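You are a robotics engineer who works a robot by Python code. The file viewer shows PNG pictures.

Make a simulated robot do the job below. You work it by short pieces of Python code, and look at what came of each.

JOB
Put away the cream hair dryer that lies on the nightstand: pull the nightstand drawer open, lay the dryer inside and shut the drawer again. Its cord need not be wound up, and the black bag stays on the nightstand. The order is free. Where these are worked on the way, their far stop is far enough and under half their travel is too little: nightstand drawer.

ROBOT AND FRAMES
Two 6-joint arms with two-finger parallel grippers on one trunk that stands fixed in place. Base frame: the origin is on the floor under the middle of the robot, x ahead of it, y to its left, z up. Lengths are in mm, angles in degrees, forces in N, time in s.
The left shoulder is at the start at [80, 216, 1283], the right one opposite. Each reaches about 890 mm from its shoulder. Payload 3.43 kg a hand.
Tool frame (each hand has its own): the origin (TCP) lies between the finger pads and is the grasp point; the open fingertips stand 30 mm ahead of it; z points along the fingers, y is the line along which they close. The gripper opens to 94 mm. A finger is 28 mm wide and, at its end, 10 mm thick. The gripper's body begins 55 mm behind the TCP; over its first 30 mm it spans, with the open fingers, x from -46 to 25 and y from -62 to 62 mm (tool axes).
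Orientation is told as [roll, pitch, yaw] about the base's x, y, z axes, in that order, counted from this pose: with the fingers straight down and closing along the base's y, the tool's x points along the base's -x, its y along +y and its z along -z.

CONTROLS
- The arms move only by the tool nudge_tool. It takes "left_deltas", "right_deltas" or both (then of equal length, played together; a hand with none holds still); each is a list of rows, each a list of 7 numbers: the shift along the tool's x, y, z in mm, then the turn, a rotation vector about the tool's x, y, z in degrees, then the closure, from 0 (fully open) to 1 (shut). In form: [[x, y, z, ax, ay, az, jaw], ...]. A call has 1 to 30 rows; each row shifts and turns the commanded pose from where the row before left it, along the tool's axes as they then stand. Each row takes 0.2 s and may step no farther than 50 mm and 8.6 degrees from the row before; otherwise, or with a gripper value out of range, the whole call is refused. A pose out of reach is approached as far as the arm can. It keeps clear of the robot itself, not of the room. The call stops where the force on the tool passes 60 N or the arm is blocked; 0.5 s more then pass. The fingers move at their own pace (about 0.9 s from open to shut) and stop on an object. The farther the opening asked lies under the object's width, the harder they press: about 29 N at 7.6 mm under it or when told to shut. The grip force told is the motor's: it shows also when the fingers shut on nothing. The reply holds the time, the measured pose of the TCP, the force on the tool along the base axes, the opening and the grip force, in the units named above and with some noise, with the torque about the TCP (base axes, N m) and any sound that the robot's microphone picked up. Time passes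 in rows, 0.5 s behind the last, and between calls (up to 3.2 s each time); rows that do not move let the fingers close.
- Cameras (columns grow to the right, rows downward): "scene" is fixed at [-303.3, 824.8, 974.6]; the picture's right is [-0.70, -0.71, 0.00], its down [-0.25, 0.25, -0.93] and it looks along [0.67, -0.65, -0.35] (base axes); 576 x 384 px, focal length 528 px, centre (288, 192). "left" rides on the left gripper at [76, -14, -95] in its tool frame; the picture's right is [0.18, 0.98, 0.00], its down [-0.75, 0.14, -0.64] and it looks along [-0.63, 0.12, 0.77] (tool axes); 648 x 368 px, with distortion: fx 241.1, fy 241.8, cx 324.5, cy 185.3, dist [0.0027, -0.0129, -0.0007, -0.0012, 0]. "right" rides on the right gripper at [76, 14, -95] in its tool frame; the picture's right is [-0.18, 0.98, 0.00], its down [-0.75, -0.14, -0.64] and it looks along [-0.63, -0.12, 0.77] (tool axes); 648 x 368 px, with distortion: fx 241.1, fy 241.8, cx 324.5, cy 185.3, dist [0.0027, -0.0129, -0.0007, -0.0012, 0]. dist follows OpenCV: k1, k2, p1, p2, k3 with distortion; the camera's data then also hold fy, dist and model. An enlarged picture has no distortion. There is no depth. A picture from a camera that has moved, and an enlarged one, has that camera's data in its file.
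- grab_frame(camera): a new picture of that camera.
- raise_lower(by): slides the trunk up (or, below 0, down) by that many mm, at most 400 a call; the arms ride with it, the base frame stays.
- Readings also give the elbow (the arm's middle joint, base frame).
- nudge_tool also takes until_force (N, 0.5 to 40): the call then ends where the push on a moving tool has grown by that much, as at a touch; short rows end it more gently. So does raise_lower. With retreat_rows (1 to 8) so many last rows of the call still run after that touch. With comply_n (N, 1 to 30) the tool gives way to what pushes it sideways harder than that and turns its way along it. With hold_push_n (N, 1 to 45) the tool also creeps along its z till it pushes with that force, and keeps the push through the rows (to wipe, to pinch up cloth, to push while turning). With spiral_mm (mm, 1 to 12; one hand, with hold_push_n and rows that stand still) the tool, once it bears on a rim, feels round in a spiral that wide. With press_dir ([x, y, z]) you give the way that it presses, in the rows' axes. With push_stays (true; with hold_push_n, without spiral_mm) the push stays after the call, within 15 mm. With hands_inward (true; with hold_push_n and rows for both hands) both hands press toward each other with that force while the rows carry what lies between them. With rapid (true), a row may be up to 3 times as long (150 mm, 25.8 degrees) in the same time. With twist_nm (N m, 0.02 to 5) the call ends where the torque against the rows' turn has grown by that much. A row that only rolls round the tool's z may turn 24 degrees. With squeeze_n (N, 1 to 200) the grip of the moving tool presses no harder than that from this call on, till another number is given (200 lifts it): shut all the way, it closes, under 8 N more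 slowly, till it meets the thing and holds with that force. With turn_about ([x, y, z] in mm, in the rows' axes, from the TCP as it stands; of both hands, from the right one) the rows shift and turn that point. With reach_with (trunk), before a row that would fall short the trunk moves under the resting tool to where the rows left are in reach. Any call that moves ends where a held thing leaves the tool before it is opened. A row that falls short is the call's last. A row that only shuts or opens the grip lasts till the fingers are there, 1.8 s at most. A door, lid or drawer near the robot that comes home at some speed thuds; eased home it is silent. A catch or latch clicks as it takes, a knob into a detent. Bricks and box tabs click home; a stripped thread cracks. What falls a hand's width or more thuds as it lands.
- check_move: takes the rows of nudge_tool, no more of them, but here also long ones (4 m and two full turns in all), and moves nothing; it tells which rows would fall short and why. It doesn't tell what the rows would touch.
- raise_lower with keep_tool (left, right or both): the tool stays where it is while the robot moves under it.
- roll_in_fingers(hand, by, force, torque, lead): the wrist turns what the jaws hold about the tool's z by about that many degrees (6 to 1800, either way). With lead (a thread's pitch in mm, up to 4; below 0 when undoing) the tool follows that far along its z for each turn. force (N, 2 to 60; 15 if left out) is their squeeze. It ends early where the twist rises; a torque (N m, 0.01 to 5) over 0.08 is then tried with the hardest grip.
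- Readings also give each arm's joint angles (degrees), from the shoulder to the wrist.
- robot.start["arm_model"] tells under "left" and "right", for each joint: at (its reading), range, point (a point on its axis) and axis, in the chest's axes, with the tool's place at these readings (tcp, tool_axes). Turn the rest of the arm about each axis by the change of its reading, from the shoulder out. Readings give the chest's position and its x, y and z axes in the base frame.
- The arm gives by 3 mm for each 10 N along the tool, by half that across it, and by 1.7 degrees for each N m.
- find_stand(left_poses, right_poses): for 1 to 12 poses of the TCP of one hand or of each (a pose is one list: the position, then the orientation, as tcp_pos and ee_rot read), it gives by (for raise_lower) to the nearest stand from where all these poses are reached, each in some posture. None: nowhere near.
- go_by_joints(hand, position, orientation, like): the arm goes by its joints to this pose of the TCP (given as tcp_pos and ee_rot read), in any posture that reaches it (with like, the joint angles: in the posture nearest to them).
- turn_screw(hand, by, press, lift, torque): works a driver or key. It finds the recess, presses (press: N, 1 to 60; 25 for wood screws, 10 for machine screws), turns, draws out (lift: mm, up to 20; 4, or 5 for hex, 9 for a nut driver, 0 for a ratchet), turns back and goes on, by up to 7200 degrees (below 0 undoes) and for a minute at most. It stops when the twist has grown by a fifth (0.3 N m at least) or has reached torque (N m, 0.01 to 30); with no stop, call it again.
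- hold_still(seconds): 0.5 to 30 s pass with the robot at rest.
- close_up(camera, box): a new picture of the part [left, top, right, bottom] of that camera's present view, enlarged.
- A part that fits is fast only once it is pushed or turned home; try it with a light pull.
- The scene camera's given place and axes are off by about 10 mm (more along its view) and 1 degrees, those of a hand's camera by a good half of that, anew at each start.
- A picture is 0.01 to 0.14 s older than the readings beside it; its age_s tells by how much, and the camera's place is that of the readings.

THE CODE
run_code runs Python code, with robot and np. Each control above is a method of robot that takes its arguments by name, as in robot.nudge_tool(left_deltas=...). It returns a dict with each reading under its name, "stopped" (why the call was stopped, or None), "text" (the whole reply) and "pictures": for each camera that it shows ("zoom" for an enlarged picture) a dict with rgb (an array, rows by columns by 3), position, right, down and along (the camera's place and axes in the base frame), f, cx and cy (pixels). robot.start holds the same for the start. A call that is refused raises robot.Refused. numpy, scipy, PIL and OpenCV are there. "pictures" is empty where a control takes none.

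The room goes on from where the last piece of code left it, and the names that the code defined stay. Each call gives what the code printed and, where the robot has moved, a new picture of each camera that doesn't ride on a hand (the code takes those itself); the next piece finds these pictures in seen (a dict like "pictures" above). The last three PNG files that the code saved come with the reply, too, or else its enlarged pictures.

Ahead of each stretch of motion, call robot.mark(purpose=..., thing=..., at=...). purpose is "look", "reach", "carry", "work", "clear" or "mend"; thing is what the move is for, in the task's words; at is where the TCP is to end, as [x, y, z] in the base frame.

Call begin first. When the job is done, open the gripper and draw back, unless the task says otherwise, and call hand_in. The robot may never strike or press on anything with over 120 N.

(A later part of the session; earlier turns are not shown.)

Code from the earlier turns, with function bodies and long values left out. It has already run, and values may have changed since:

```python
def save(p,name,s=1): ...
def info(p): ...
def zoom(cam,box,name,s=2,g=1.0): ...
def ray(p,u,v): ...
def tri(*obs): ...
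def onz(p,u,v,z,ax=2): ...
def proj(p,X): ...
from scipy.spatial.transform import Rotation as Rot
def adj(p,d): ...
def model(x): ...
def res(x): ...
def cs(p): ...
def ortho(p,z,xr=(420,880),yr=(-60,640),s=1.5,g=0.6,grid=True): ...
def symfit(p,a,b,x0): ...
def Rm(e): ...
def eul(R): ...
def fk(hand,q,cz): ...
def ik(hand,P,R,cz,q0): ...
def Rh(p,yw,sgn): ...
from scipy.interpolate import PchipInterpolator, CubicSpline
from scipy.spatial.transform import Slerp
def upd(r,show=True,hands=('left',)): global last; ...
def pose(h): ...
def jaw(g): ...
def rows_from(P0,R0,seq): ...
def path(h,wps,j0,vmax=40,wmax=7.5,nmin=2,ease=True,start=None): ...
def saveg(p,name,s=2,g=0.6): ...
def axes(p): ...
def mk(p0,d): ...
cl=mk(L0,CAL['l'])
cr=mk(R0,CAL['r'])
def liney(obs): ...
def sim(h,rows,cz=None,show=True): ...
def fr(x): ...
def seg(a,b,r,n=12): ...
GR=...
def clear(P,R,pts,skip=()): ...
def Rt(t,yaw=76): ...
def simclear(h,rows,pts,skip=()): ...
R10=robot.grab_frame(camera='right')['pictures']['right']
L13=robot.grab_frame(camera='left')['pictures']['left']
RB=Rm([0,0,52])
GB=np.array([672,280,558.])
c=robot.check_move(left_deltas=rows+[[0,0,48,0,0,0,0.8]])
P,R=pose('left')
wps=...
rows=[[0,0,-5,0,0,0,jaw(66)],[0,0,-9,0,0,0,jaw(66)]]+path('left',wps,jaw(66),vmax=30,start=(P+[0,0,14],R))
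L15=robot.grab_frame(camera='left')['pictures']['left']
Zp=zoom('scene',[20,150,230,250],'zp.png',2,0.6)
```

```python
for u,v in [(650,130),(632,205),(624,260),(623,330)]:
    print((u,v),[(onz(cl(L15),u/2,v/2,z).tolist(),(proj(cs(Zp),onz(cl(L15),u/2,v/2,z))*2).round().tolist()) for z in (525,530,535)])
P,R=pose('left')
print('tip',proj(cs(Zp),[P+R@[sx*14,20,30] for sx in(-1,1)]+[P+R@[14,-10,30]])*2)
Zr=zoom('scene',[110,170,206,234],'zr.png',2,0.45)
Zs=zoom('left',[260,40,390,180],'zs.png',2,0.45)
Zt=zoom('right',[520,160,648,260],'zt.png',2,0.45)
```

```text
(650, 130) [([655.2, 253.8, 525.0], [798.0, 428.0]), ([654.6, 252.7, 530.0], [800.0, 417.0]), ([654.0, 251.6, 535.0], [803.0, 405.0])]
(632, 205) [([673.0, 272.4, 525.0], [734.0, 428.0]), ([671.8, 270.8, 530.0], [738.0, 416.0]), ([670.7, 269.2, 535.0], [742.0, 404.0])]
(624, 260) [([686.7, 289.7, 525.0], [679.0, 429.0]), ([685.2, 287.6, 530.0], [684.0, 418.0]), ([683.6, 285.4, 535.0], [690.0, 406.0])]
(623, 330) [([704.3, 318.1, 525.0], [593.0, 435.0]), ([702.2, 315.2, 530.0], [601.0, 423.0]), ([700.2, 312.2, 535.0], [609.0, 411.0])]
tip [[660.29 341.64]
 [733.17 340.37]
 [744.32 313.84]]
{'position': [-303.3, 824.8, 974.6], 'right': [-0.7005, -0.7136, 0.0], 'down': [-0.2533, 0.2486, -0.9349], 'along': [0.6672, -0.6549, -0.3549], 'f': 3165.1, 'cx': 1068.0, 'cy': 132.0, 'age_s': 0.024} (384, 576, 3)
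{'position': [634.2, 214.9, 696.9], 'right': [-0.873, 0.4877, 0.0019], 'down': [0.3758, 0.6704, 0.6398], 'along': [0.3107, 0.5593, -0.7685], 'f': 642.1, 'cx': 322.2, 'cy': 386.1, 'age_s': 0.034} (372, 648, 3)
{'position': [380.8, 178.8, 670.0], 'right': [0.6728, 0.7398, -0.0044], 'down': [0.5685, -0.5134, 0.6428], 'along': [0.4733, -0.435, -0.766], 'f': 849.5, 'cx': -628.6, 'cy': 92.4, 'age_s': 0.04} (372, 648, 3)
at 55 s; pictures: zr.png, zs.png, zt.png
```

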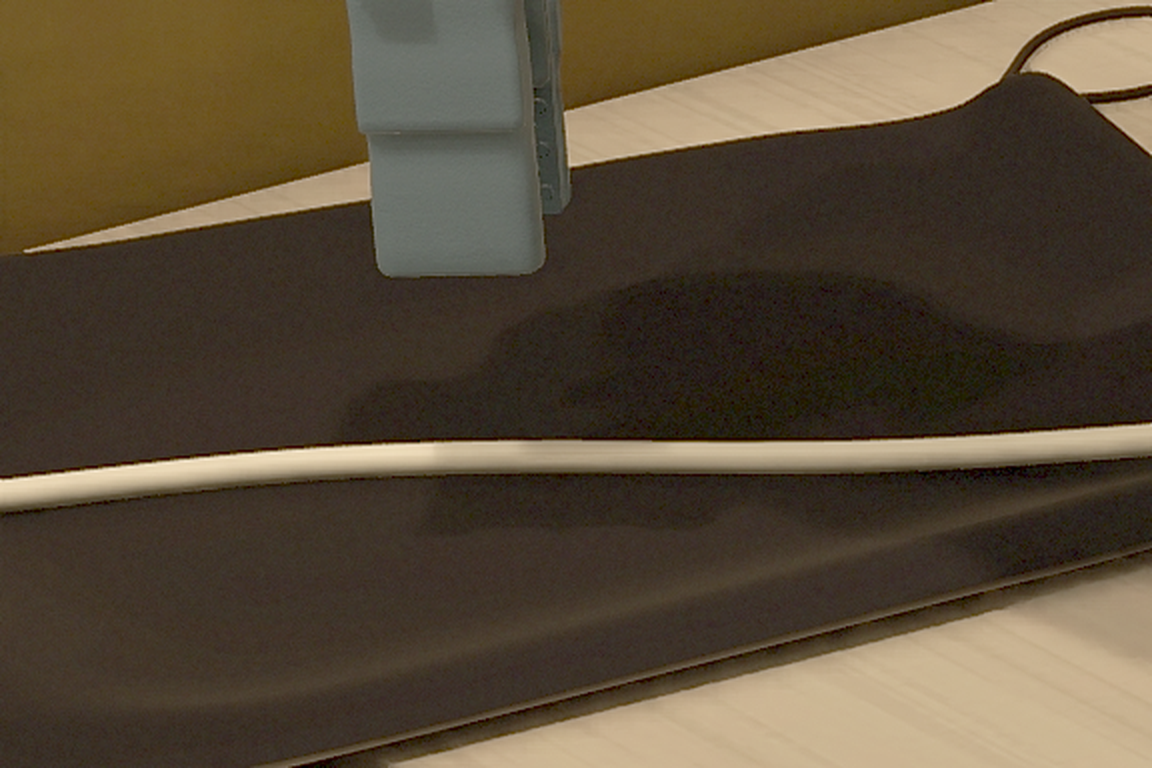

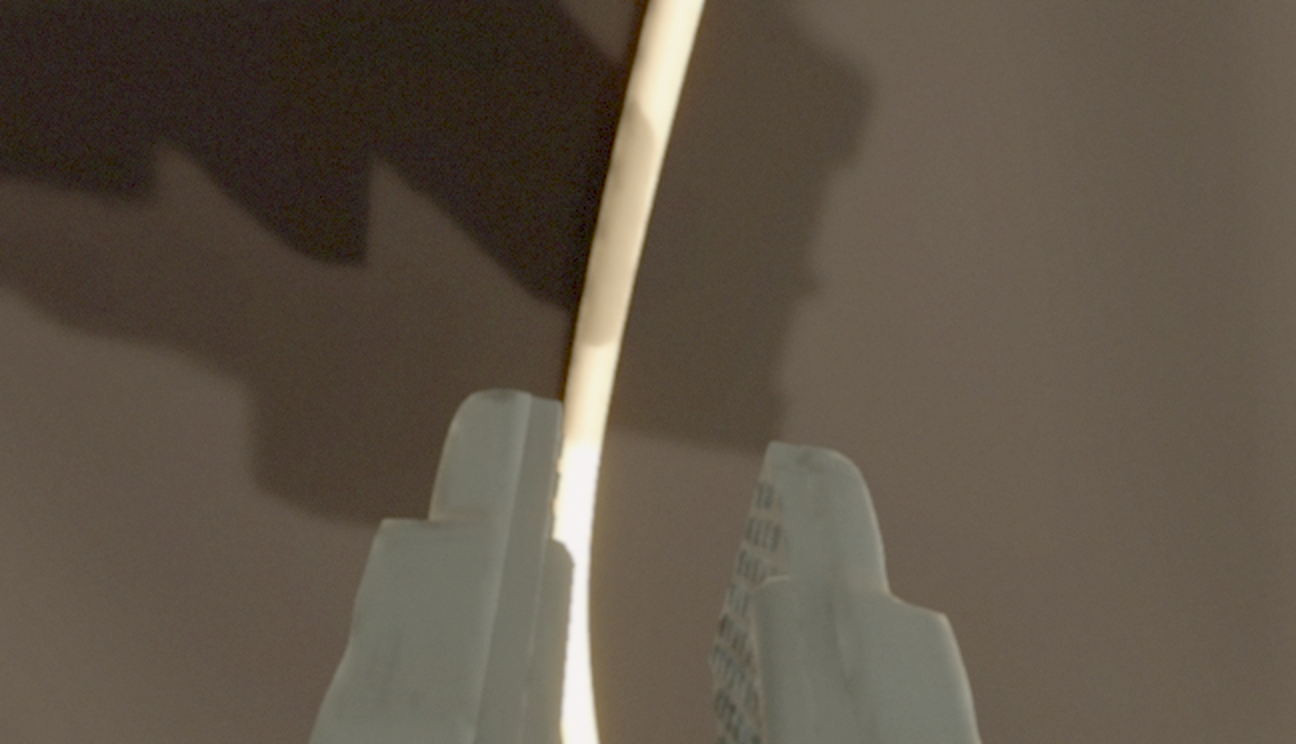

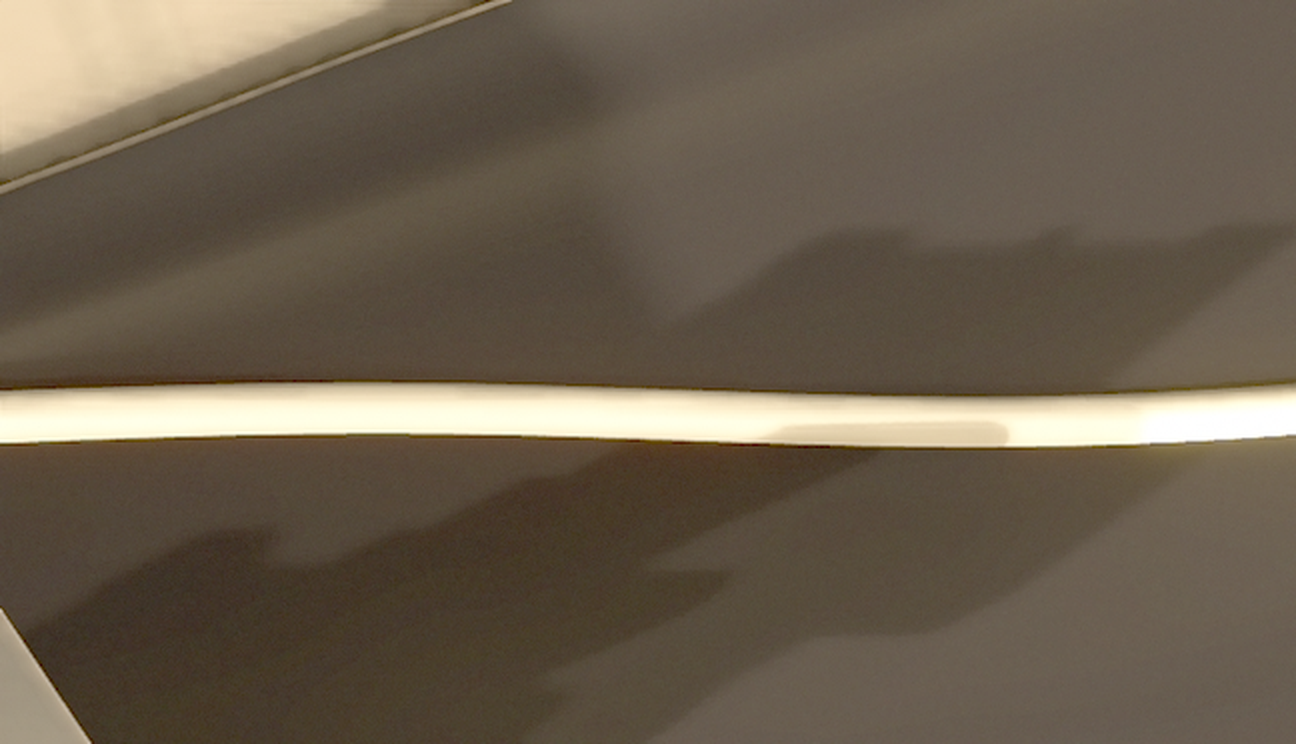

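```python
RB=Rm([0,0,51]); GB=np.array([677,279.5,553.5])
robot.mark(purpose='reach',thing="hair dryer's cord",at=GB.tolist())
P,R=pose('left')
rows=path('left',[(GB+[0,0,22],RB,jaw(20)),(GB+[0,0,8],RB,jaw(20))],jaw(20),vmax=5,ease=False)+[[0,0,2,0,0,0,jaw(20)]]*4
r=upd(robot.nudge_tool(left_deltas=rows,until_force=2.5))
Zr=zoom('scene',[110,170,206,234],'zr.png',2,0.45)
Zs=zoom('left',[260,60,390,200],'zs.png',2,0.45)
```

```text
t 58.1 stopped: None
left {'tcp_pos': [676.1, 279.3, 551.1], 'ee_rot': [0.1, 0.1, 50.7], 'contact_force': [-0.1, -0.6, 1.3], 'ft_torque': [0.0, -0.01, -0.01], 'finger_gap': 20.4, 'grip_force': 0.1, 'joint angles': [6.2, 51.6, 0.0, 21.2, 0.1, -72.8, 44.5], 'elbow': [383.7, 247.6, 886.9]}
  > left joints allow a turn about the tool's z of: [210.0, -120.0]
  > chest position: [0.2, -0.1, 1083.6]
{'position': [-303.3, 824.8, 974.6], 'right': [-0.7005, -0.7136, 0.0], 'down': [-0.2533, 0.2486, -0.9349], 'along': [0.6672, -0.6549, -0.3549], 'f': 3165.1, 'cx': 1068.0, 'cy': 132.0, 'age_s': 0.053} (384, 576, 3)
{'position': [638.2, 212.9, 647.6], 'right': [-0.8771, 0.4803, 0.0003], 'down': [0.3696, 0.6745, 0.6391], 'along': [0.3067, 0.5606, -0.7691], 'f': 642.1, 'cx': 322.3, 'cy': 332.8, 'age_s': 0.03} (372, 648, 3)
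at 58 s; pictures: scene, zr.png, zs.png
```

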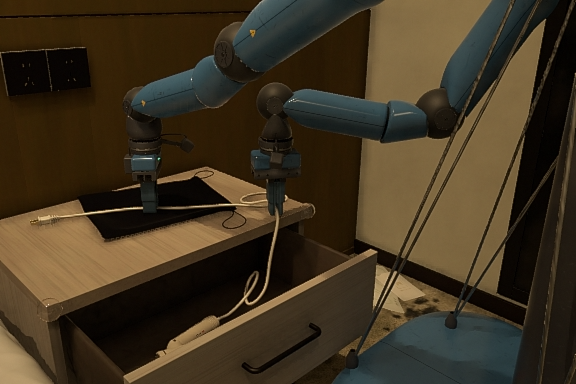

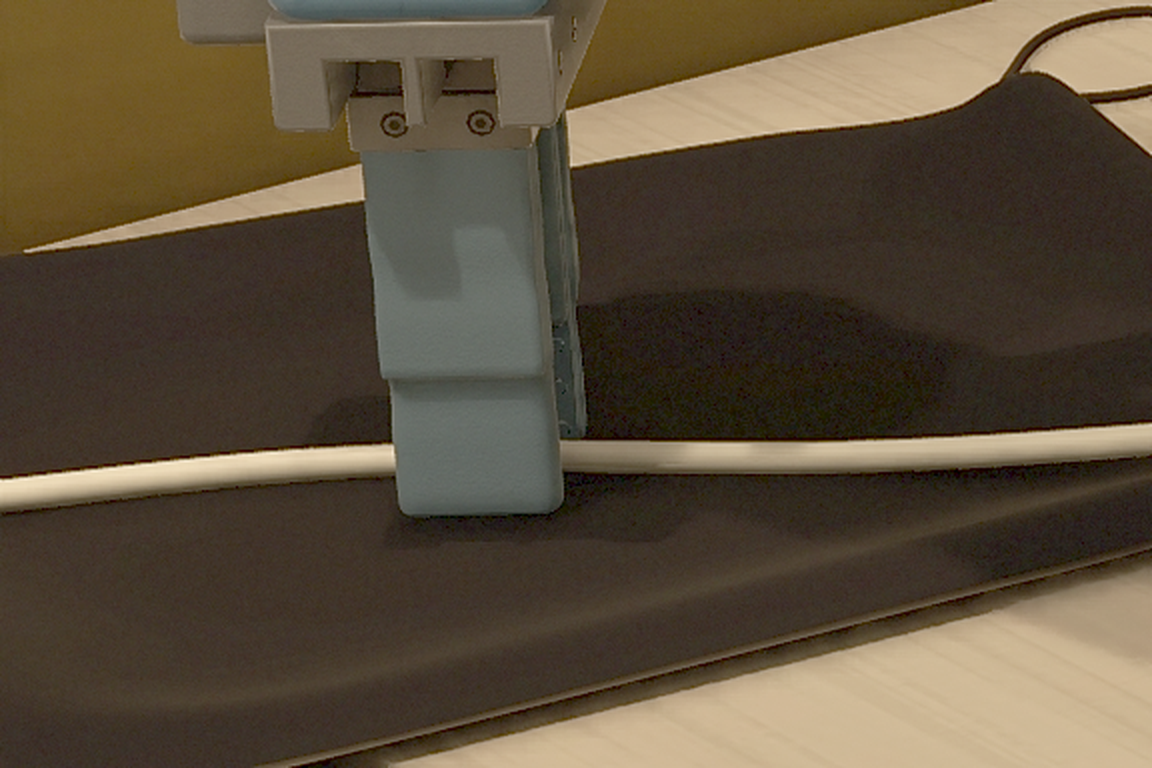

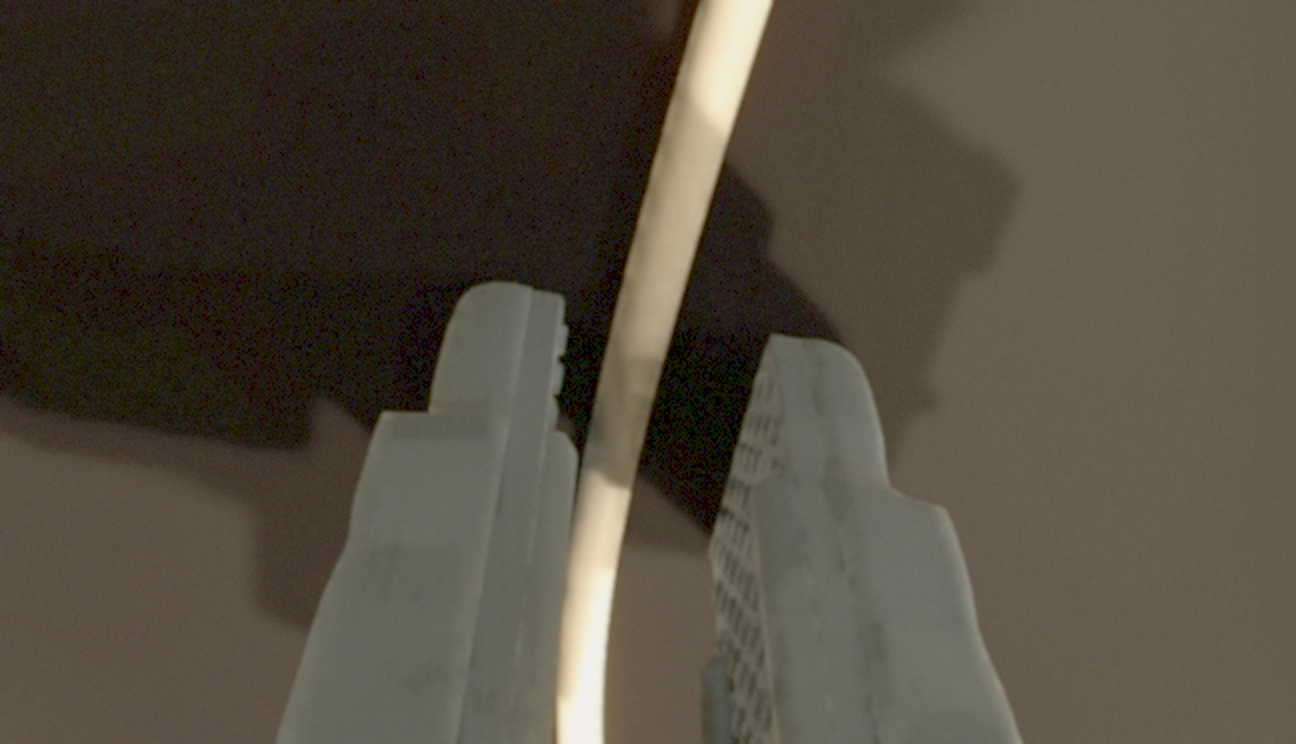

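```python
r=upd(robot.nudge_tool(left_deltas=[[0,-1,1,0,0,0,jaw(20)],[0,-1,1,0,0,0,jaw(20)]],until_force=2.5))
r=upd(robot.nudge_tool(left_deltas=[[0,0,0,0,0,0,1]],squeeze_n=15))
Zs=zoom('left',[260,60,390,200],'zs.png',2,0.45)
if r['left_finger_gap']>2.5:
    robot.mark(purpose='carry',thing="hair dryer's cord",at=[360,460,440])
    upd(robot.nudge_tool(left_deltas=path('left',[([672,288,580],RB,1),([650,330,640],Rm([0,0,54]),1)],1,vmax=14)),hands=('left','right'))
Zq=zoom('scene',[0,100,330,300],'zq.png',2,0.5)
L16=robot.grab_frame(camera='left')['pictures']['left']; saveg(L16,'l16.png')
```

```text
t 59.1 stopped: stopped in row 2 (left hand): the force on the tool changed by as much as was asked; the commanded pose now lies on the row's line, as far along as the tool got
left {'tcp_pos': [676.5, 279.2, 551.0], 'ee_rot': [0.1, 0.1, 50.7], 'contact_force': [1.1, -0.2, 1.9], 'ft_torque': [0.06, -0.04, 0.02], 'finger_gap': 16.3, 'grip_force': 0.0, 'joint angles': [6.1, 52.0, 0.0, 20.2, 0.1, -72.3, 44.6], 'elbow': [386.8, 250.7, 890.7]}
  > left joints allow a turn about the tool's z of: [210.0, -120.0]
  > chest position: [-0.1, -0.1, 1083.5]
  > stopped in row 2 (left hand): the force on the tool changed by as much as was asked; the commanded pose now lies on the row's line, as far along as the tool got
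t 60.7 stopped: None
left {'tcp_pos': [676.2, 279.1, 551.0], 'ee_rot': [0.1, 0.0, 50.7], 'contact_force': [-0.4, 1.0, 1.9], 'mean force': [0.28, 0.33, 1.92], 'ft_torque': [-0.03, -0.01, -0.02], 'finger_gap': 5.4, 'grip_force': 13.4, 'joint angles': [6.1, 51.6, 0.0, 21.1, 0.1, -72.7, 44.6], 'elbow': [384.9, 252.8, 888.6]}
  > left joints allow a turn about the tool's z of: [210.0, -120.0]
  > chest position: [-0.1, -0.2, 1083.5]
{'position': [638.2, 212.6, 647.3], 'right': [-0.877, 0.4805, -0.0005], 'down': [0.3688, 0.6738, 0.6403], 'along': [0.308, 0.5613, -0.7681], 'f': 642.1, 'cx': 322.3, 'cy': 332.8, 'age_s': 0.055} (372, 648, 3)
t 63.2 stopped: None
left {'tcp_pos': [647.8, 331.4, 640.7], 'ee_rot': [-0.1, -0.1, 54.2], 'contact_force': [-1.2, -0.5, -0.1], 'ft_torque': [0.01, 0.02, -0.03], 'finger_gap': 5.4, 'grip_force': 13.3, 'joint angles': [11.4, 39.7, 0.0, 60.1, 0.0, -99.6, 42.7], 'elbow': [336.1, 267.4, 828.2]}
right {'tcp_pos': [436.6, 126.0, 574.7], 'ee_rot': [-0.4, -0.2, -31.8], 'contact_force': [0.3, -0.8, -0.9], 'ft_torque': [0.02, -0.02, 0.04], 'finger_gap': 5.3, 'grip_force': 14.7, 'joint angles': [-43.8, 22.8, 0.0, 76.8, -0.1, -99.8, 75.5], 'elbow': [207.0, -94.9, 768.5]}
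  > left joints allow a turn about the tool's z of: [210.0, -130.0]
  > chest position: [0.2, -0.1, 1083.5]
{'position': [-303.3, 824.8, 974.6], 'right': [-0.7005, -0.7136, 0.0], 'down': [-0.2533, 0.2486, -0.9349], 'along': [0.6672, -0.6549, -0.3549], 'f': 920.8, 'cx': 502.7, 'cy': 178.0, 'age_s': 0.03} (384, 576, 3)
at 63 s; pictures: scene, zs.png, zq.png, l16.png
```

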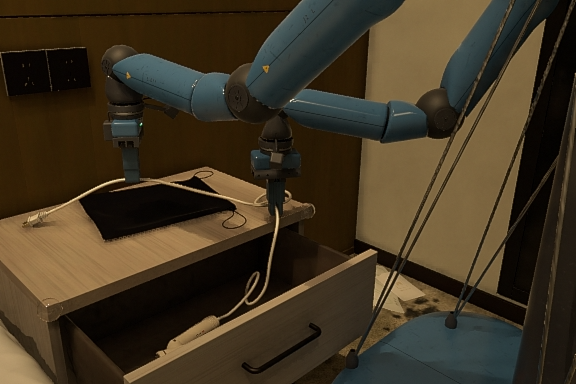

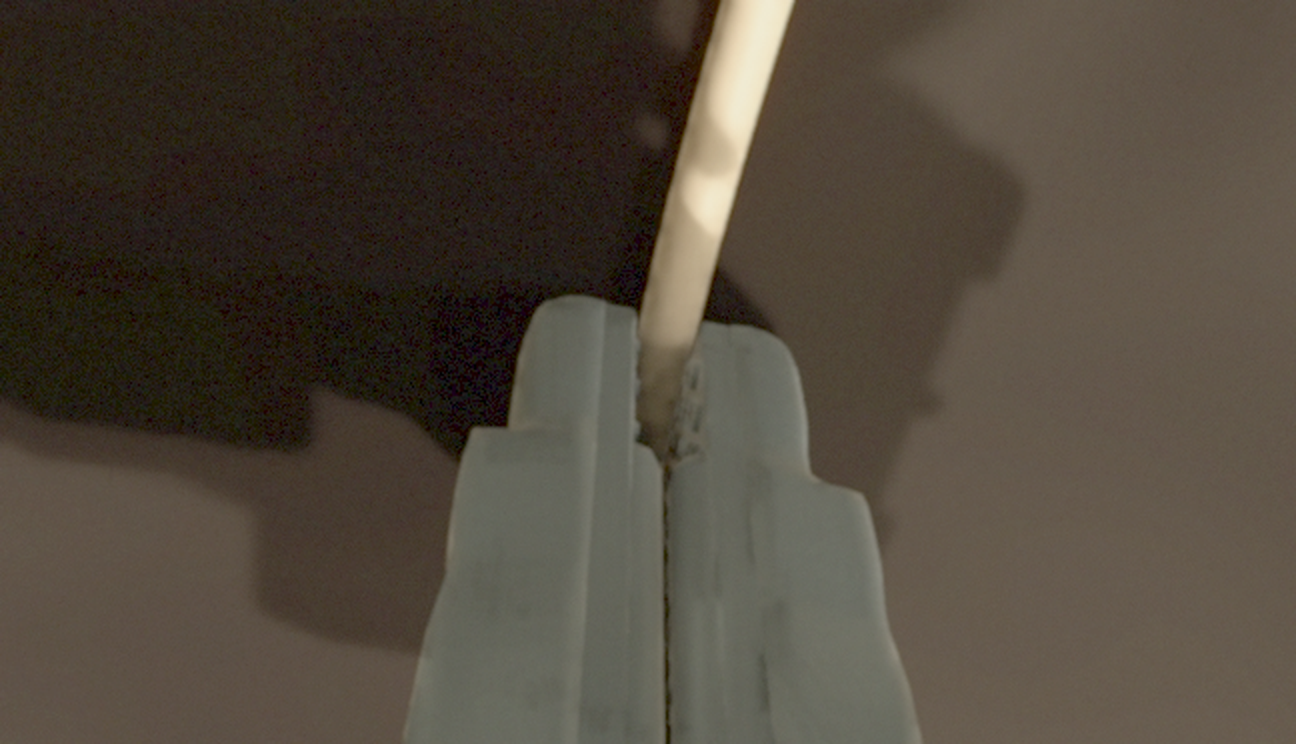

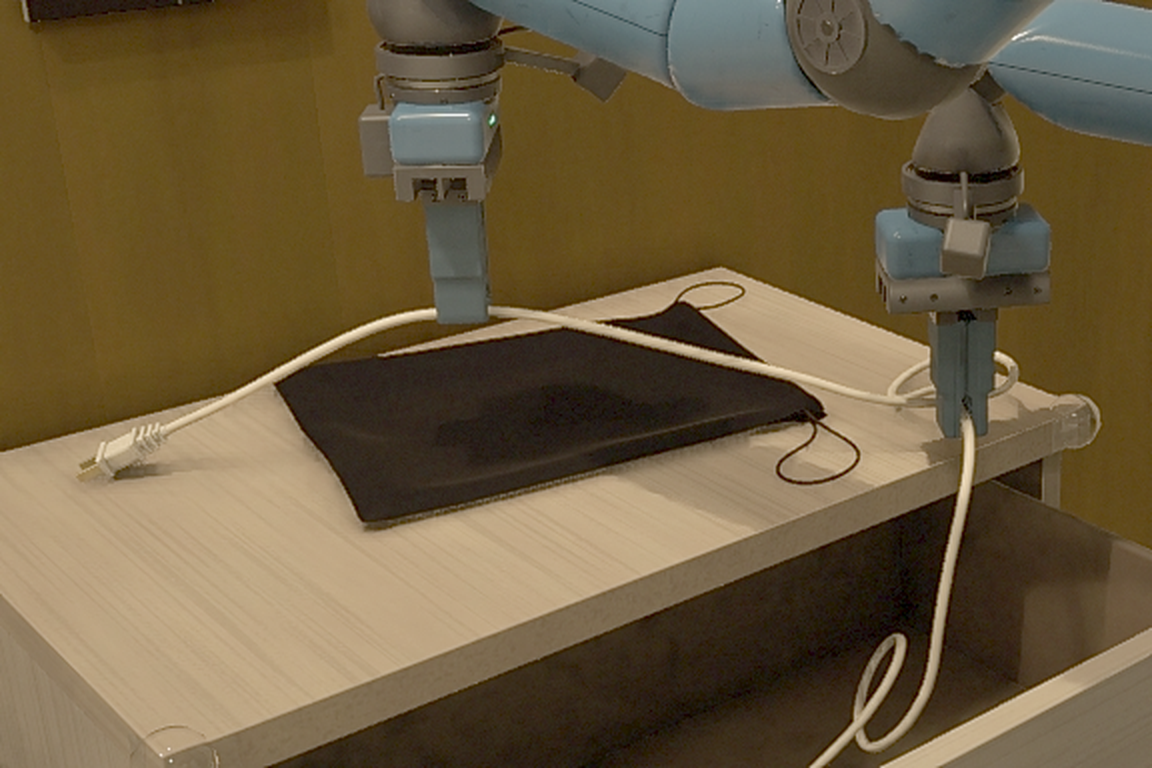

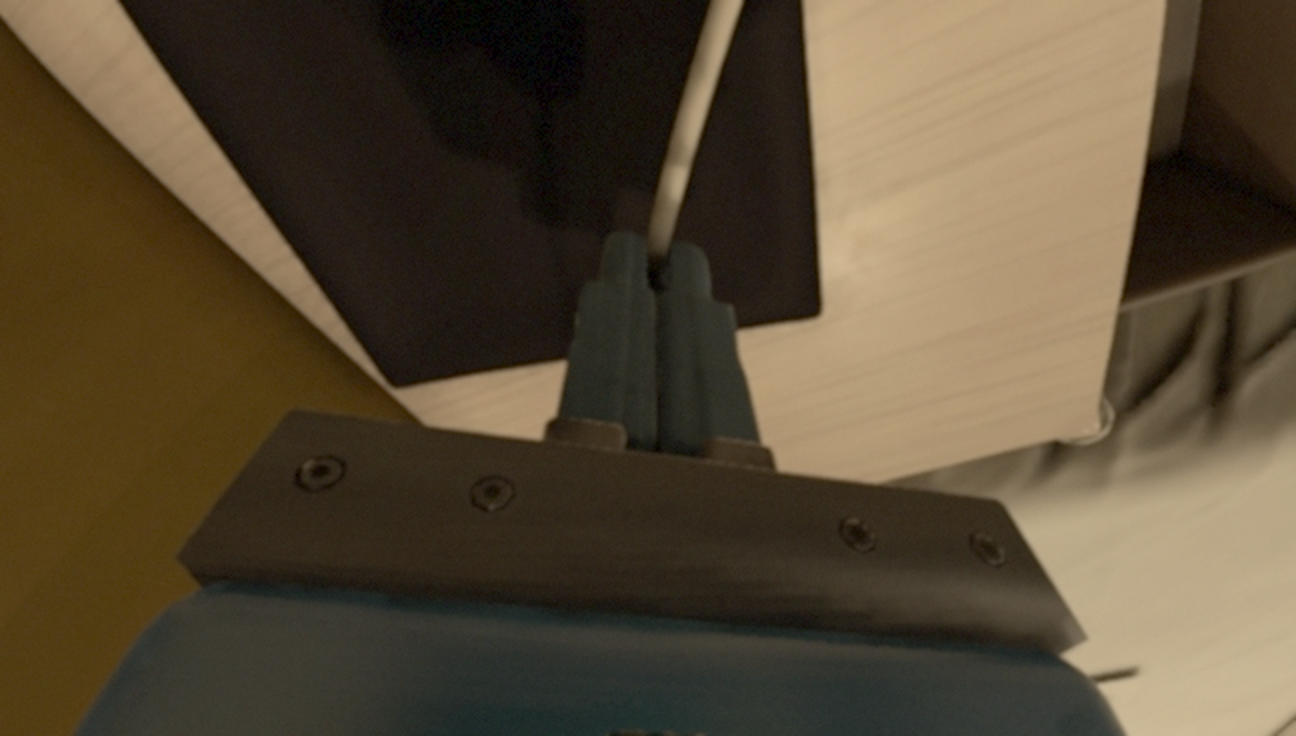

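```python
robot.mark(purpose='carry',thing="hair dryer's cord",at=[360,420,450])
upd(robot.raise_lower(by=90),hands=('left','right'))
Zq=zoom('scene',[0,80,400,384],'zq.png',2,0.5)
R11=robot.grab_frame(camera='right')['pictures']['right']; saveg(R11,'r11.png',2,0.7)
L16=robot.grab_frame(camera='left')['pictures']['left']; saveg(L16,'l16.png')
```

```text
t 64.9 stopped: None
left {'tcp_pos': [649.0, 330.0, 729.6], 'ee_rot': [-0.1, 0.0, 54.2], 'contact_force': [0.3, -0.1, -0.4], 'ft_torque': [-0.03, 0.0, -0.02], 'finger_gap': 5.4, 'grip_force': 13.4, 'joint angles': [11.4, 39.8, 0.0, 59.8, 0.0, -99.4, 42.8], 'elbow': [332.6, 268.6, 920.1]}
right {'tcp_pos': [437.7, 124.5, 663.3], 'ee_rot': [-0.4, -0.2, -31.8], 'contact_force': [-0.3, 1.1, -0.7], 'ft_torque': [-0.02, -0.04, 0.03], 'finger_gap': 5.3, 'grip_force': 15.4, 'joint angles': [-43.7, 22.8, 0.0, 76.7, -0.2, -99.7, 75.5], 'elbow': [206.5, -92.9, 853.8]}
  > chest position: [1.3, 0.6, 1173.6]
{'position': [-303.3, 824.8, 974.6], 'right': [-0.7005, -0.7136, 0.0], 'down': [-0.2533, 0.2486, -0.9349], 'along': [0.6672, -0.6549, -0.3549], 'f': 666.3, 'cx': 363.8, 'cy': 141.5, 'age_s': 0.051} (384, 576, 3)
at 65 s; pictures: scene, zq.png, r11.png, l16.png
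```

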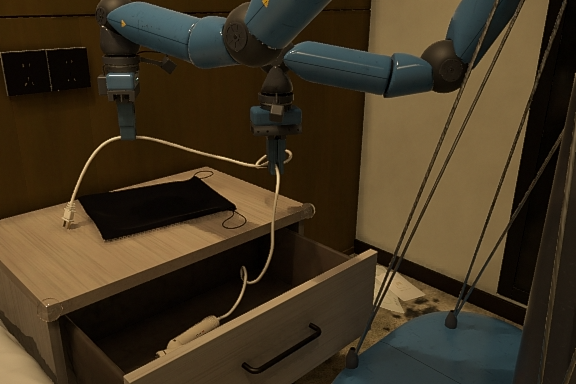

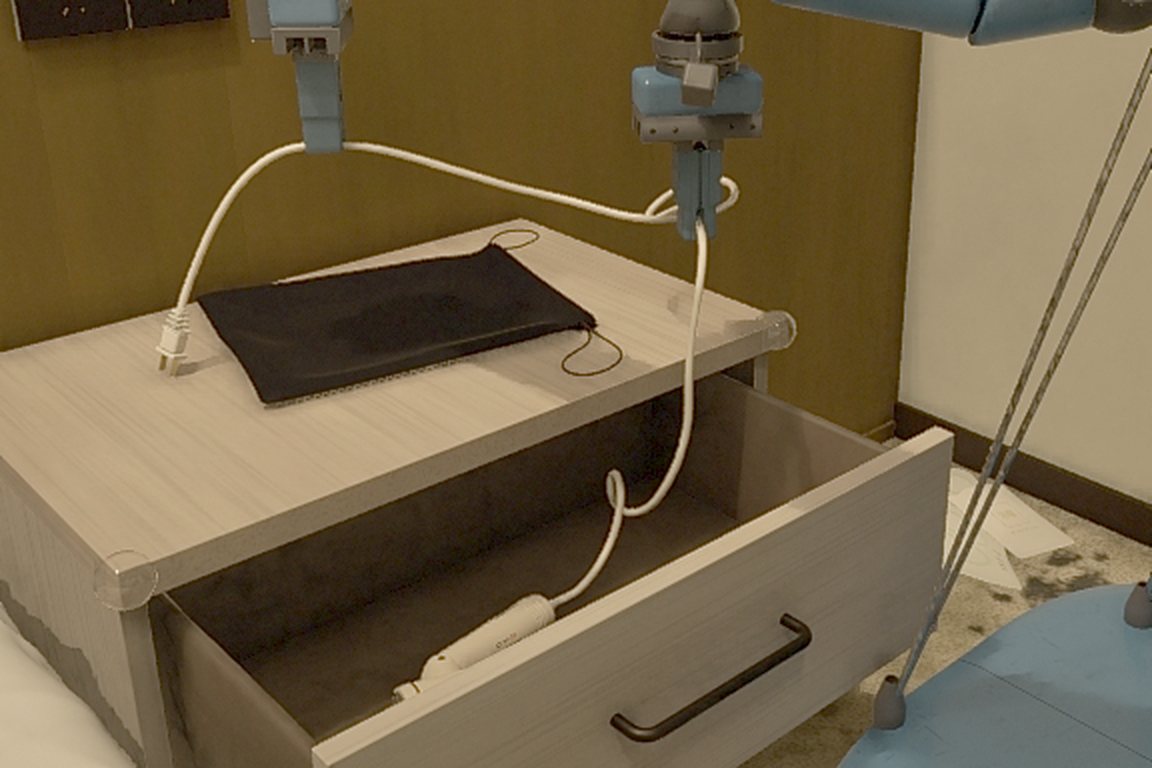

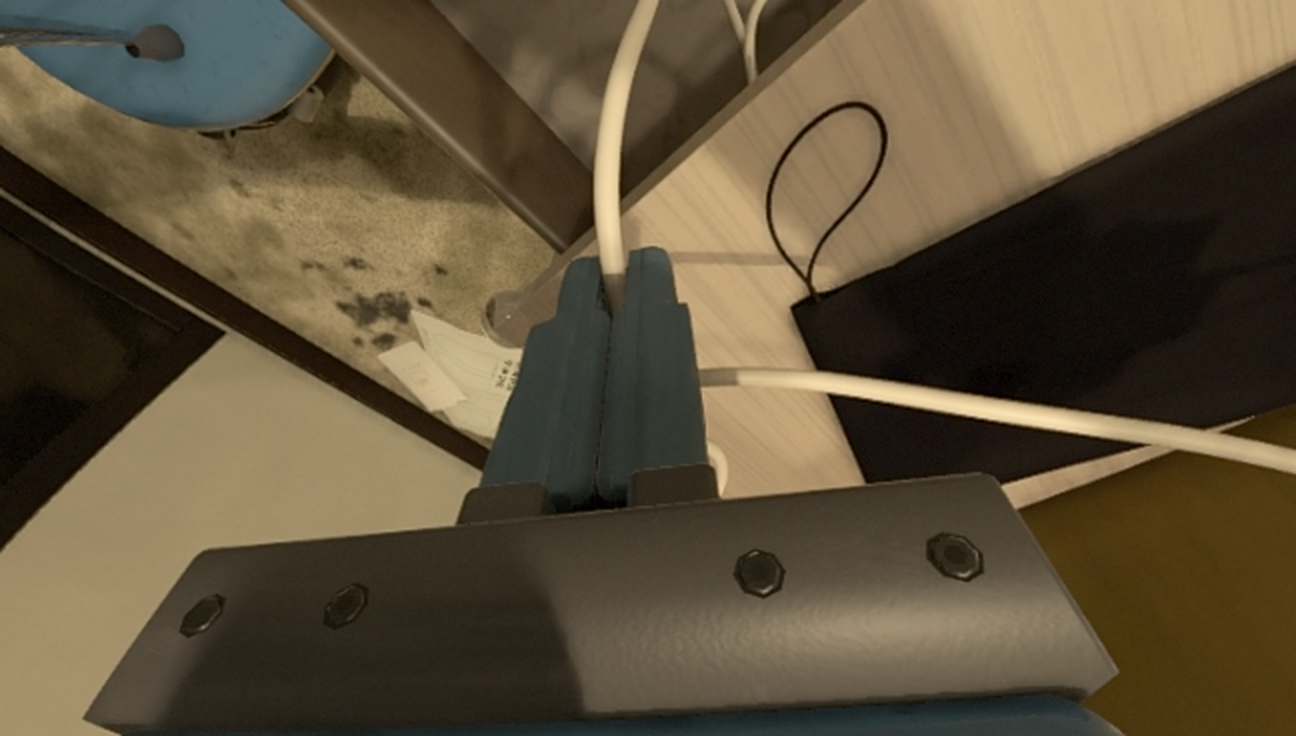

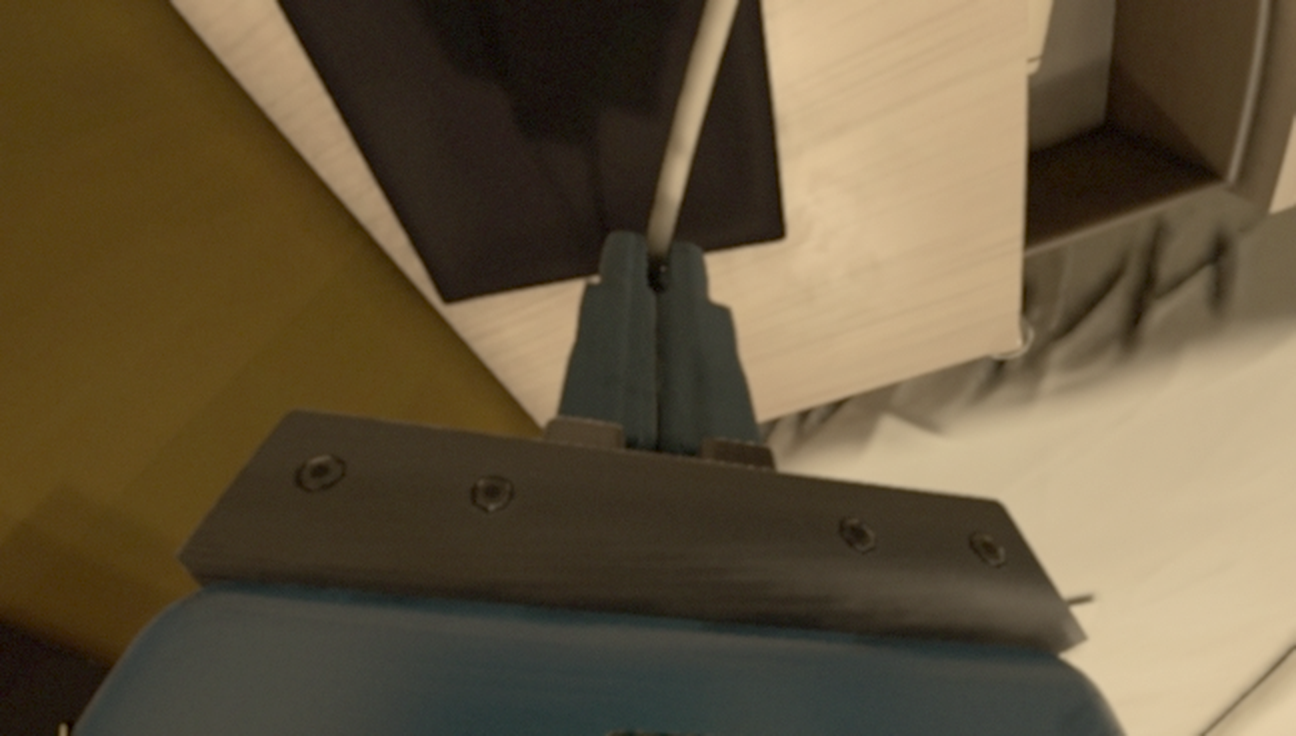

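```python
def resample(h,wps,n,j0=1):
    P0,R0=pose(h)
    Ps=[P0]+[np.array(w[0],float) for w in wps]; Rs=[R0]+[w[1] for w in wps]; Js=[j0]+[w[2] for w in wps]
    c=[0]
    for i in range(1,len(Ps)):
        c.append(c[-1]+max(np.linalg.norm(Ps[i]-Ps[i-1])/25,np.degrees(Rot.from_matrix(Rs[i-1].T@Rs[i]).magnitude())/6,1e-2))
    c=np.array(c); fp=PchipInterpolator(c,np.array(Ps)); fr=Slerp(c,Rot.from_matrix(np.array(Rs)))
    w=np.ones(n); w[0]=w[-1]=0.3; w[1]=w[-2]=0.6; w[2]=w[-3]=0.85
    s=np.minimum(np.cumsum(w)/w.sum()*c[-1],c[-1])
    return rows_from(P0,R0,[(fp(t),fr(t).as_matrix(),np.interp(t,c,Js)) for t in s])
print('plug tip',onz(cs(Zq),167/2,375/2,521))
rl=resample('left',[([635,335,752],Rm([0,0,54]),1),([480,375,752],Rt(-4,50),1),([375,392,735],Rt(-9,48),1),([352,395,690],Rt(-3,48),1)],20)
rr=resample('right',[([345,180,610],Rm([0,0,-60]),1)],20)
c=robot.check_move(left_deltas=rl,right_deltas=rr); print(c['text'])
if 'every row' in c['text']:
    robot.mark(purpose='carry',thing="hair dryer's cord",at=[352,395,440])
    upd(robot.nudge_tool(left_deltas=rl,right_deltas=rr),hands=('left','right'))
Zq=zoom('scene',[0,80,400,384],'zq.png',2,0.5)
R11=robot.grab_frame(camera='right')['pictures']['right']; saveg(R11,'r11.png',2,0.7)
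L16=robot.grab_frame(camera='left')['pictures']['left']; saveg(L16,'l16.png')
```

```text
plug tip [707.5 455.9 521. ]
left hand would fall short: row 11 (row 11: joint 5 at its end (1 is at the shoulder); short by 21.0 mm and 1.0 degrees; another posture of the arm reaches the last pose; with reach_with the robot looks for a place from which the rows are in reach)
{'position': [-303.3, 824.8, 974.6], 'right': [-0.7005, -0.7136, 0.0], 'down': [-0.2533, 0.2486, -0.9349], 'along': [0.6672, -0.6549, -0.3549], 'f': 666.3, 'cx': 363.8, 'cy': 141.5, 'age_s': 0.052} (384, 576, 3)
at 65 s; pictures: scene, zq.png, r11.png, l16.png
```

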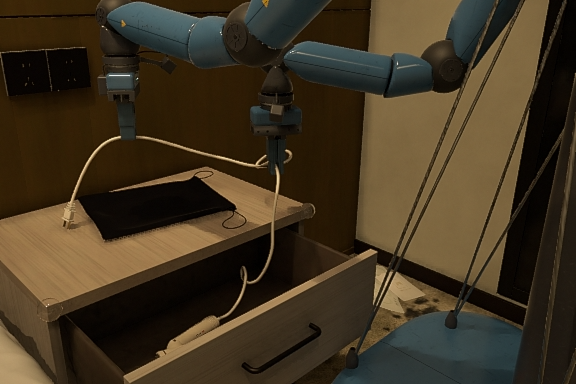

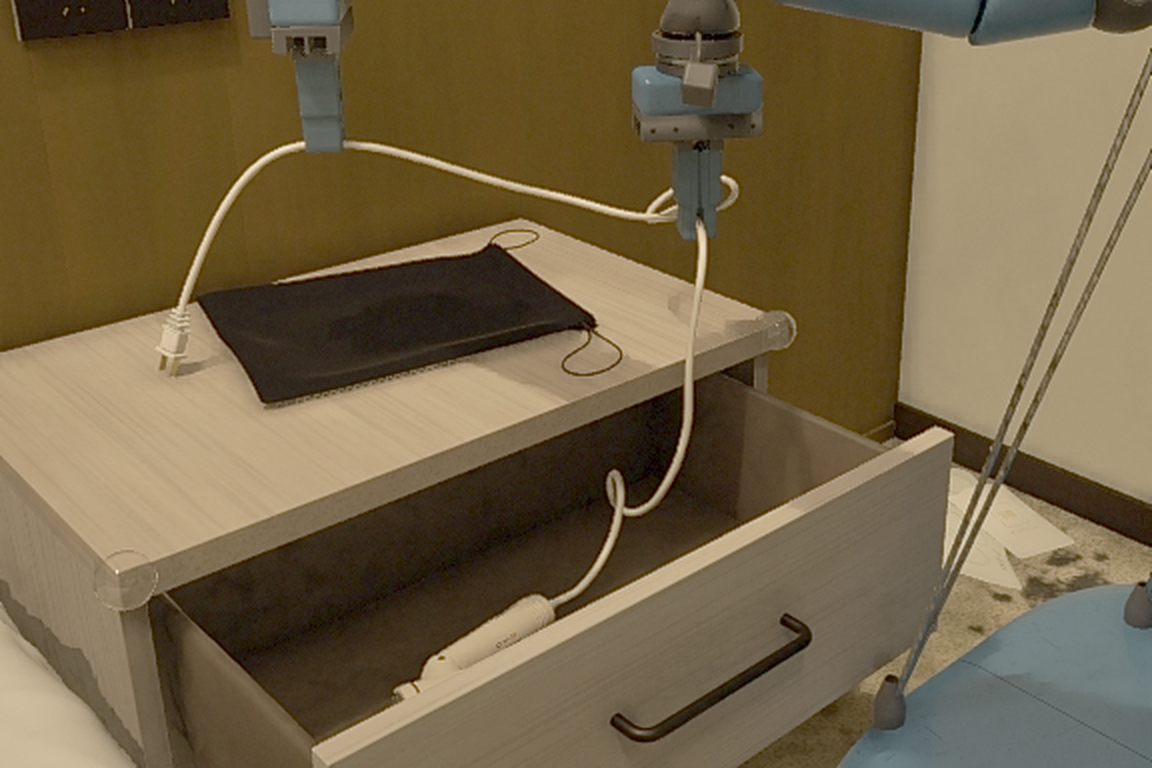

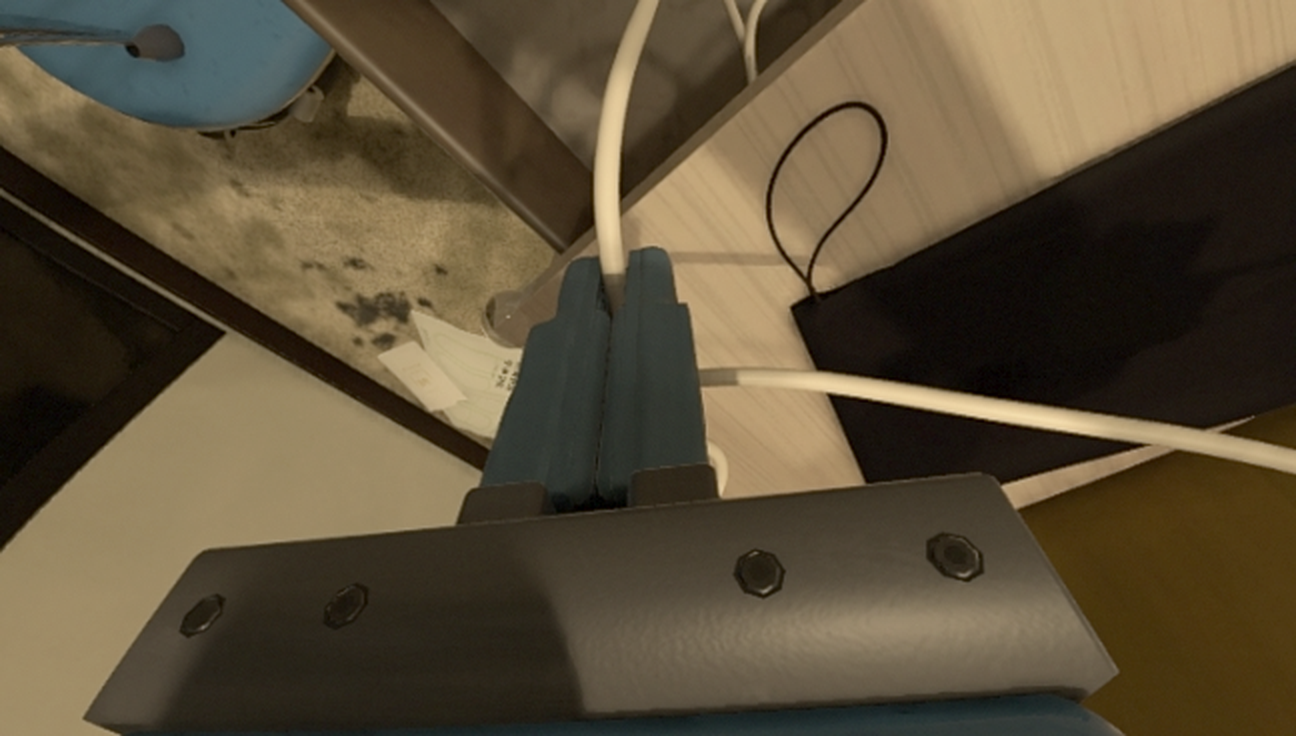

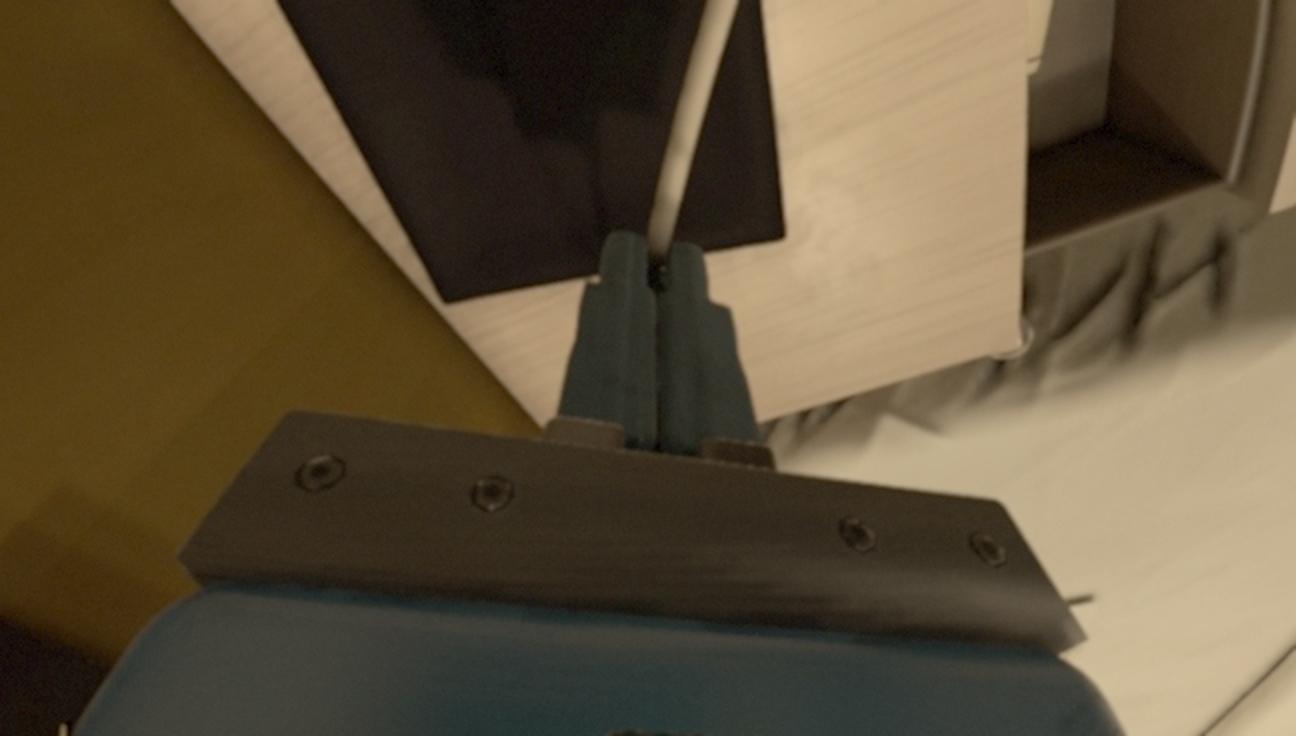

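```python
rl=resample('left',[([635,335,748],Rt(-1,54),1),([480,372,742],Rt(-9,54),1),([362,388,728],Rt(-11,54),1),([348,390,685],Rt(-3,54),1)],20)
c=robot.check_move(left_deltas=rl,right_deltas=rr); print(c['text'])
if 'every row' in c['text']:
    robot.mark(purpose='carry',thing="hair dryer's cord",at=[352,390,440])
    upd(robot.nudge_tool(left_deltas=rl,right_deltas=rr),hands=('left','right'))
    Zq=zoom('scene',[0,80,400,384],'zq.png',2,0.5)
    R11=robot.grab_frame(camera='right')['pictures']['right']; saveg(R11,'r11.png',2,0.7)
    L16=robot.grab_frame(camera='left')['pictures']['left']; saveg(L16,'l16.png')
```

```text
every row is in reach
t 69.7 stopped: None
left {'tcp_pos': [349.4, 390.3, 684.3], 'ee_rot': [-2.5, -1.9, 54.3], 'contact_force': [-0.5, 0.7, -0.4], 'ft_torque': [0.0, 0.0, 0.01], 'finger_gap': 5.4, 'grip_force': 13.1, 'joint angles': [34.2, -5.7, 0.0, 117.0, 1.8, -108.6, 20.5], 'elbow': [81.0, 217.3, 806.5]}
right {'tcp_pos': [343.2, 180.6, 611.3], 'ee_rot': [0.1, 0.1, -59.7], 'contact_force': [0.5, 0.3, -0.7], 'ft_torque': [0.0, 0.02, -0.01], 'finger_gap': 5.4, 'grip_force': 15.7, 'joint angles': [-56.4, 19.7, 0.0, 71.9, 0.1, -91.6, 116.0], 'elbow': [166.3, -85.9, 844.0]}
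  > left joints allow a turn about the tool's z of: [190.0, -150.0]
  > right joints allow a turn about the tool's z of: [50.0, -280.0]
  > chest position: [0.8, 0.6, 1173.6]
{'position': [-303.3, 824.8, 974.6], 'right': [-0.7005, -0.7136, 0.0], 'down': [-0.2533, 0.2486, -0.9349], 'along': [0.6672, -0.6549, -0.3549], 'f': 666.3, 'cx': 363.8, 'cy': 141.5, 'age_s': 0.042} (384, 576, 3)
at 71 s; pictures: scene, zq.png, r11.png, l16.png
```

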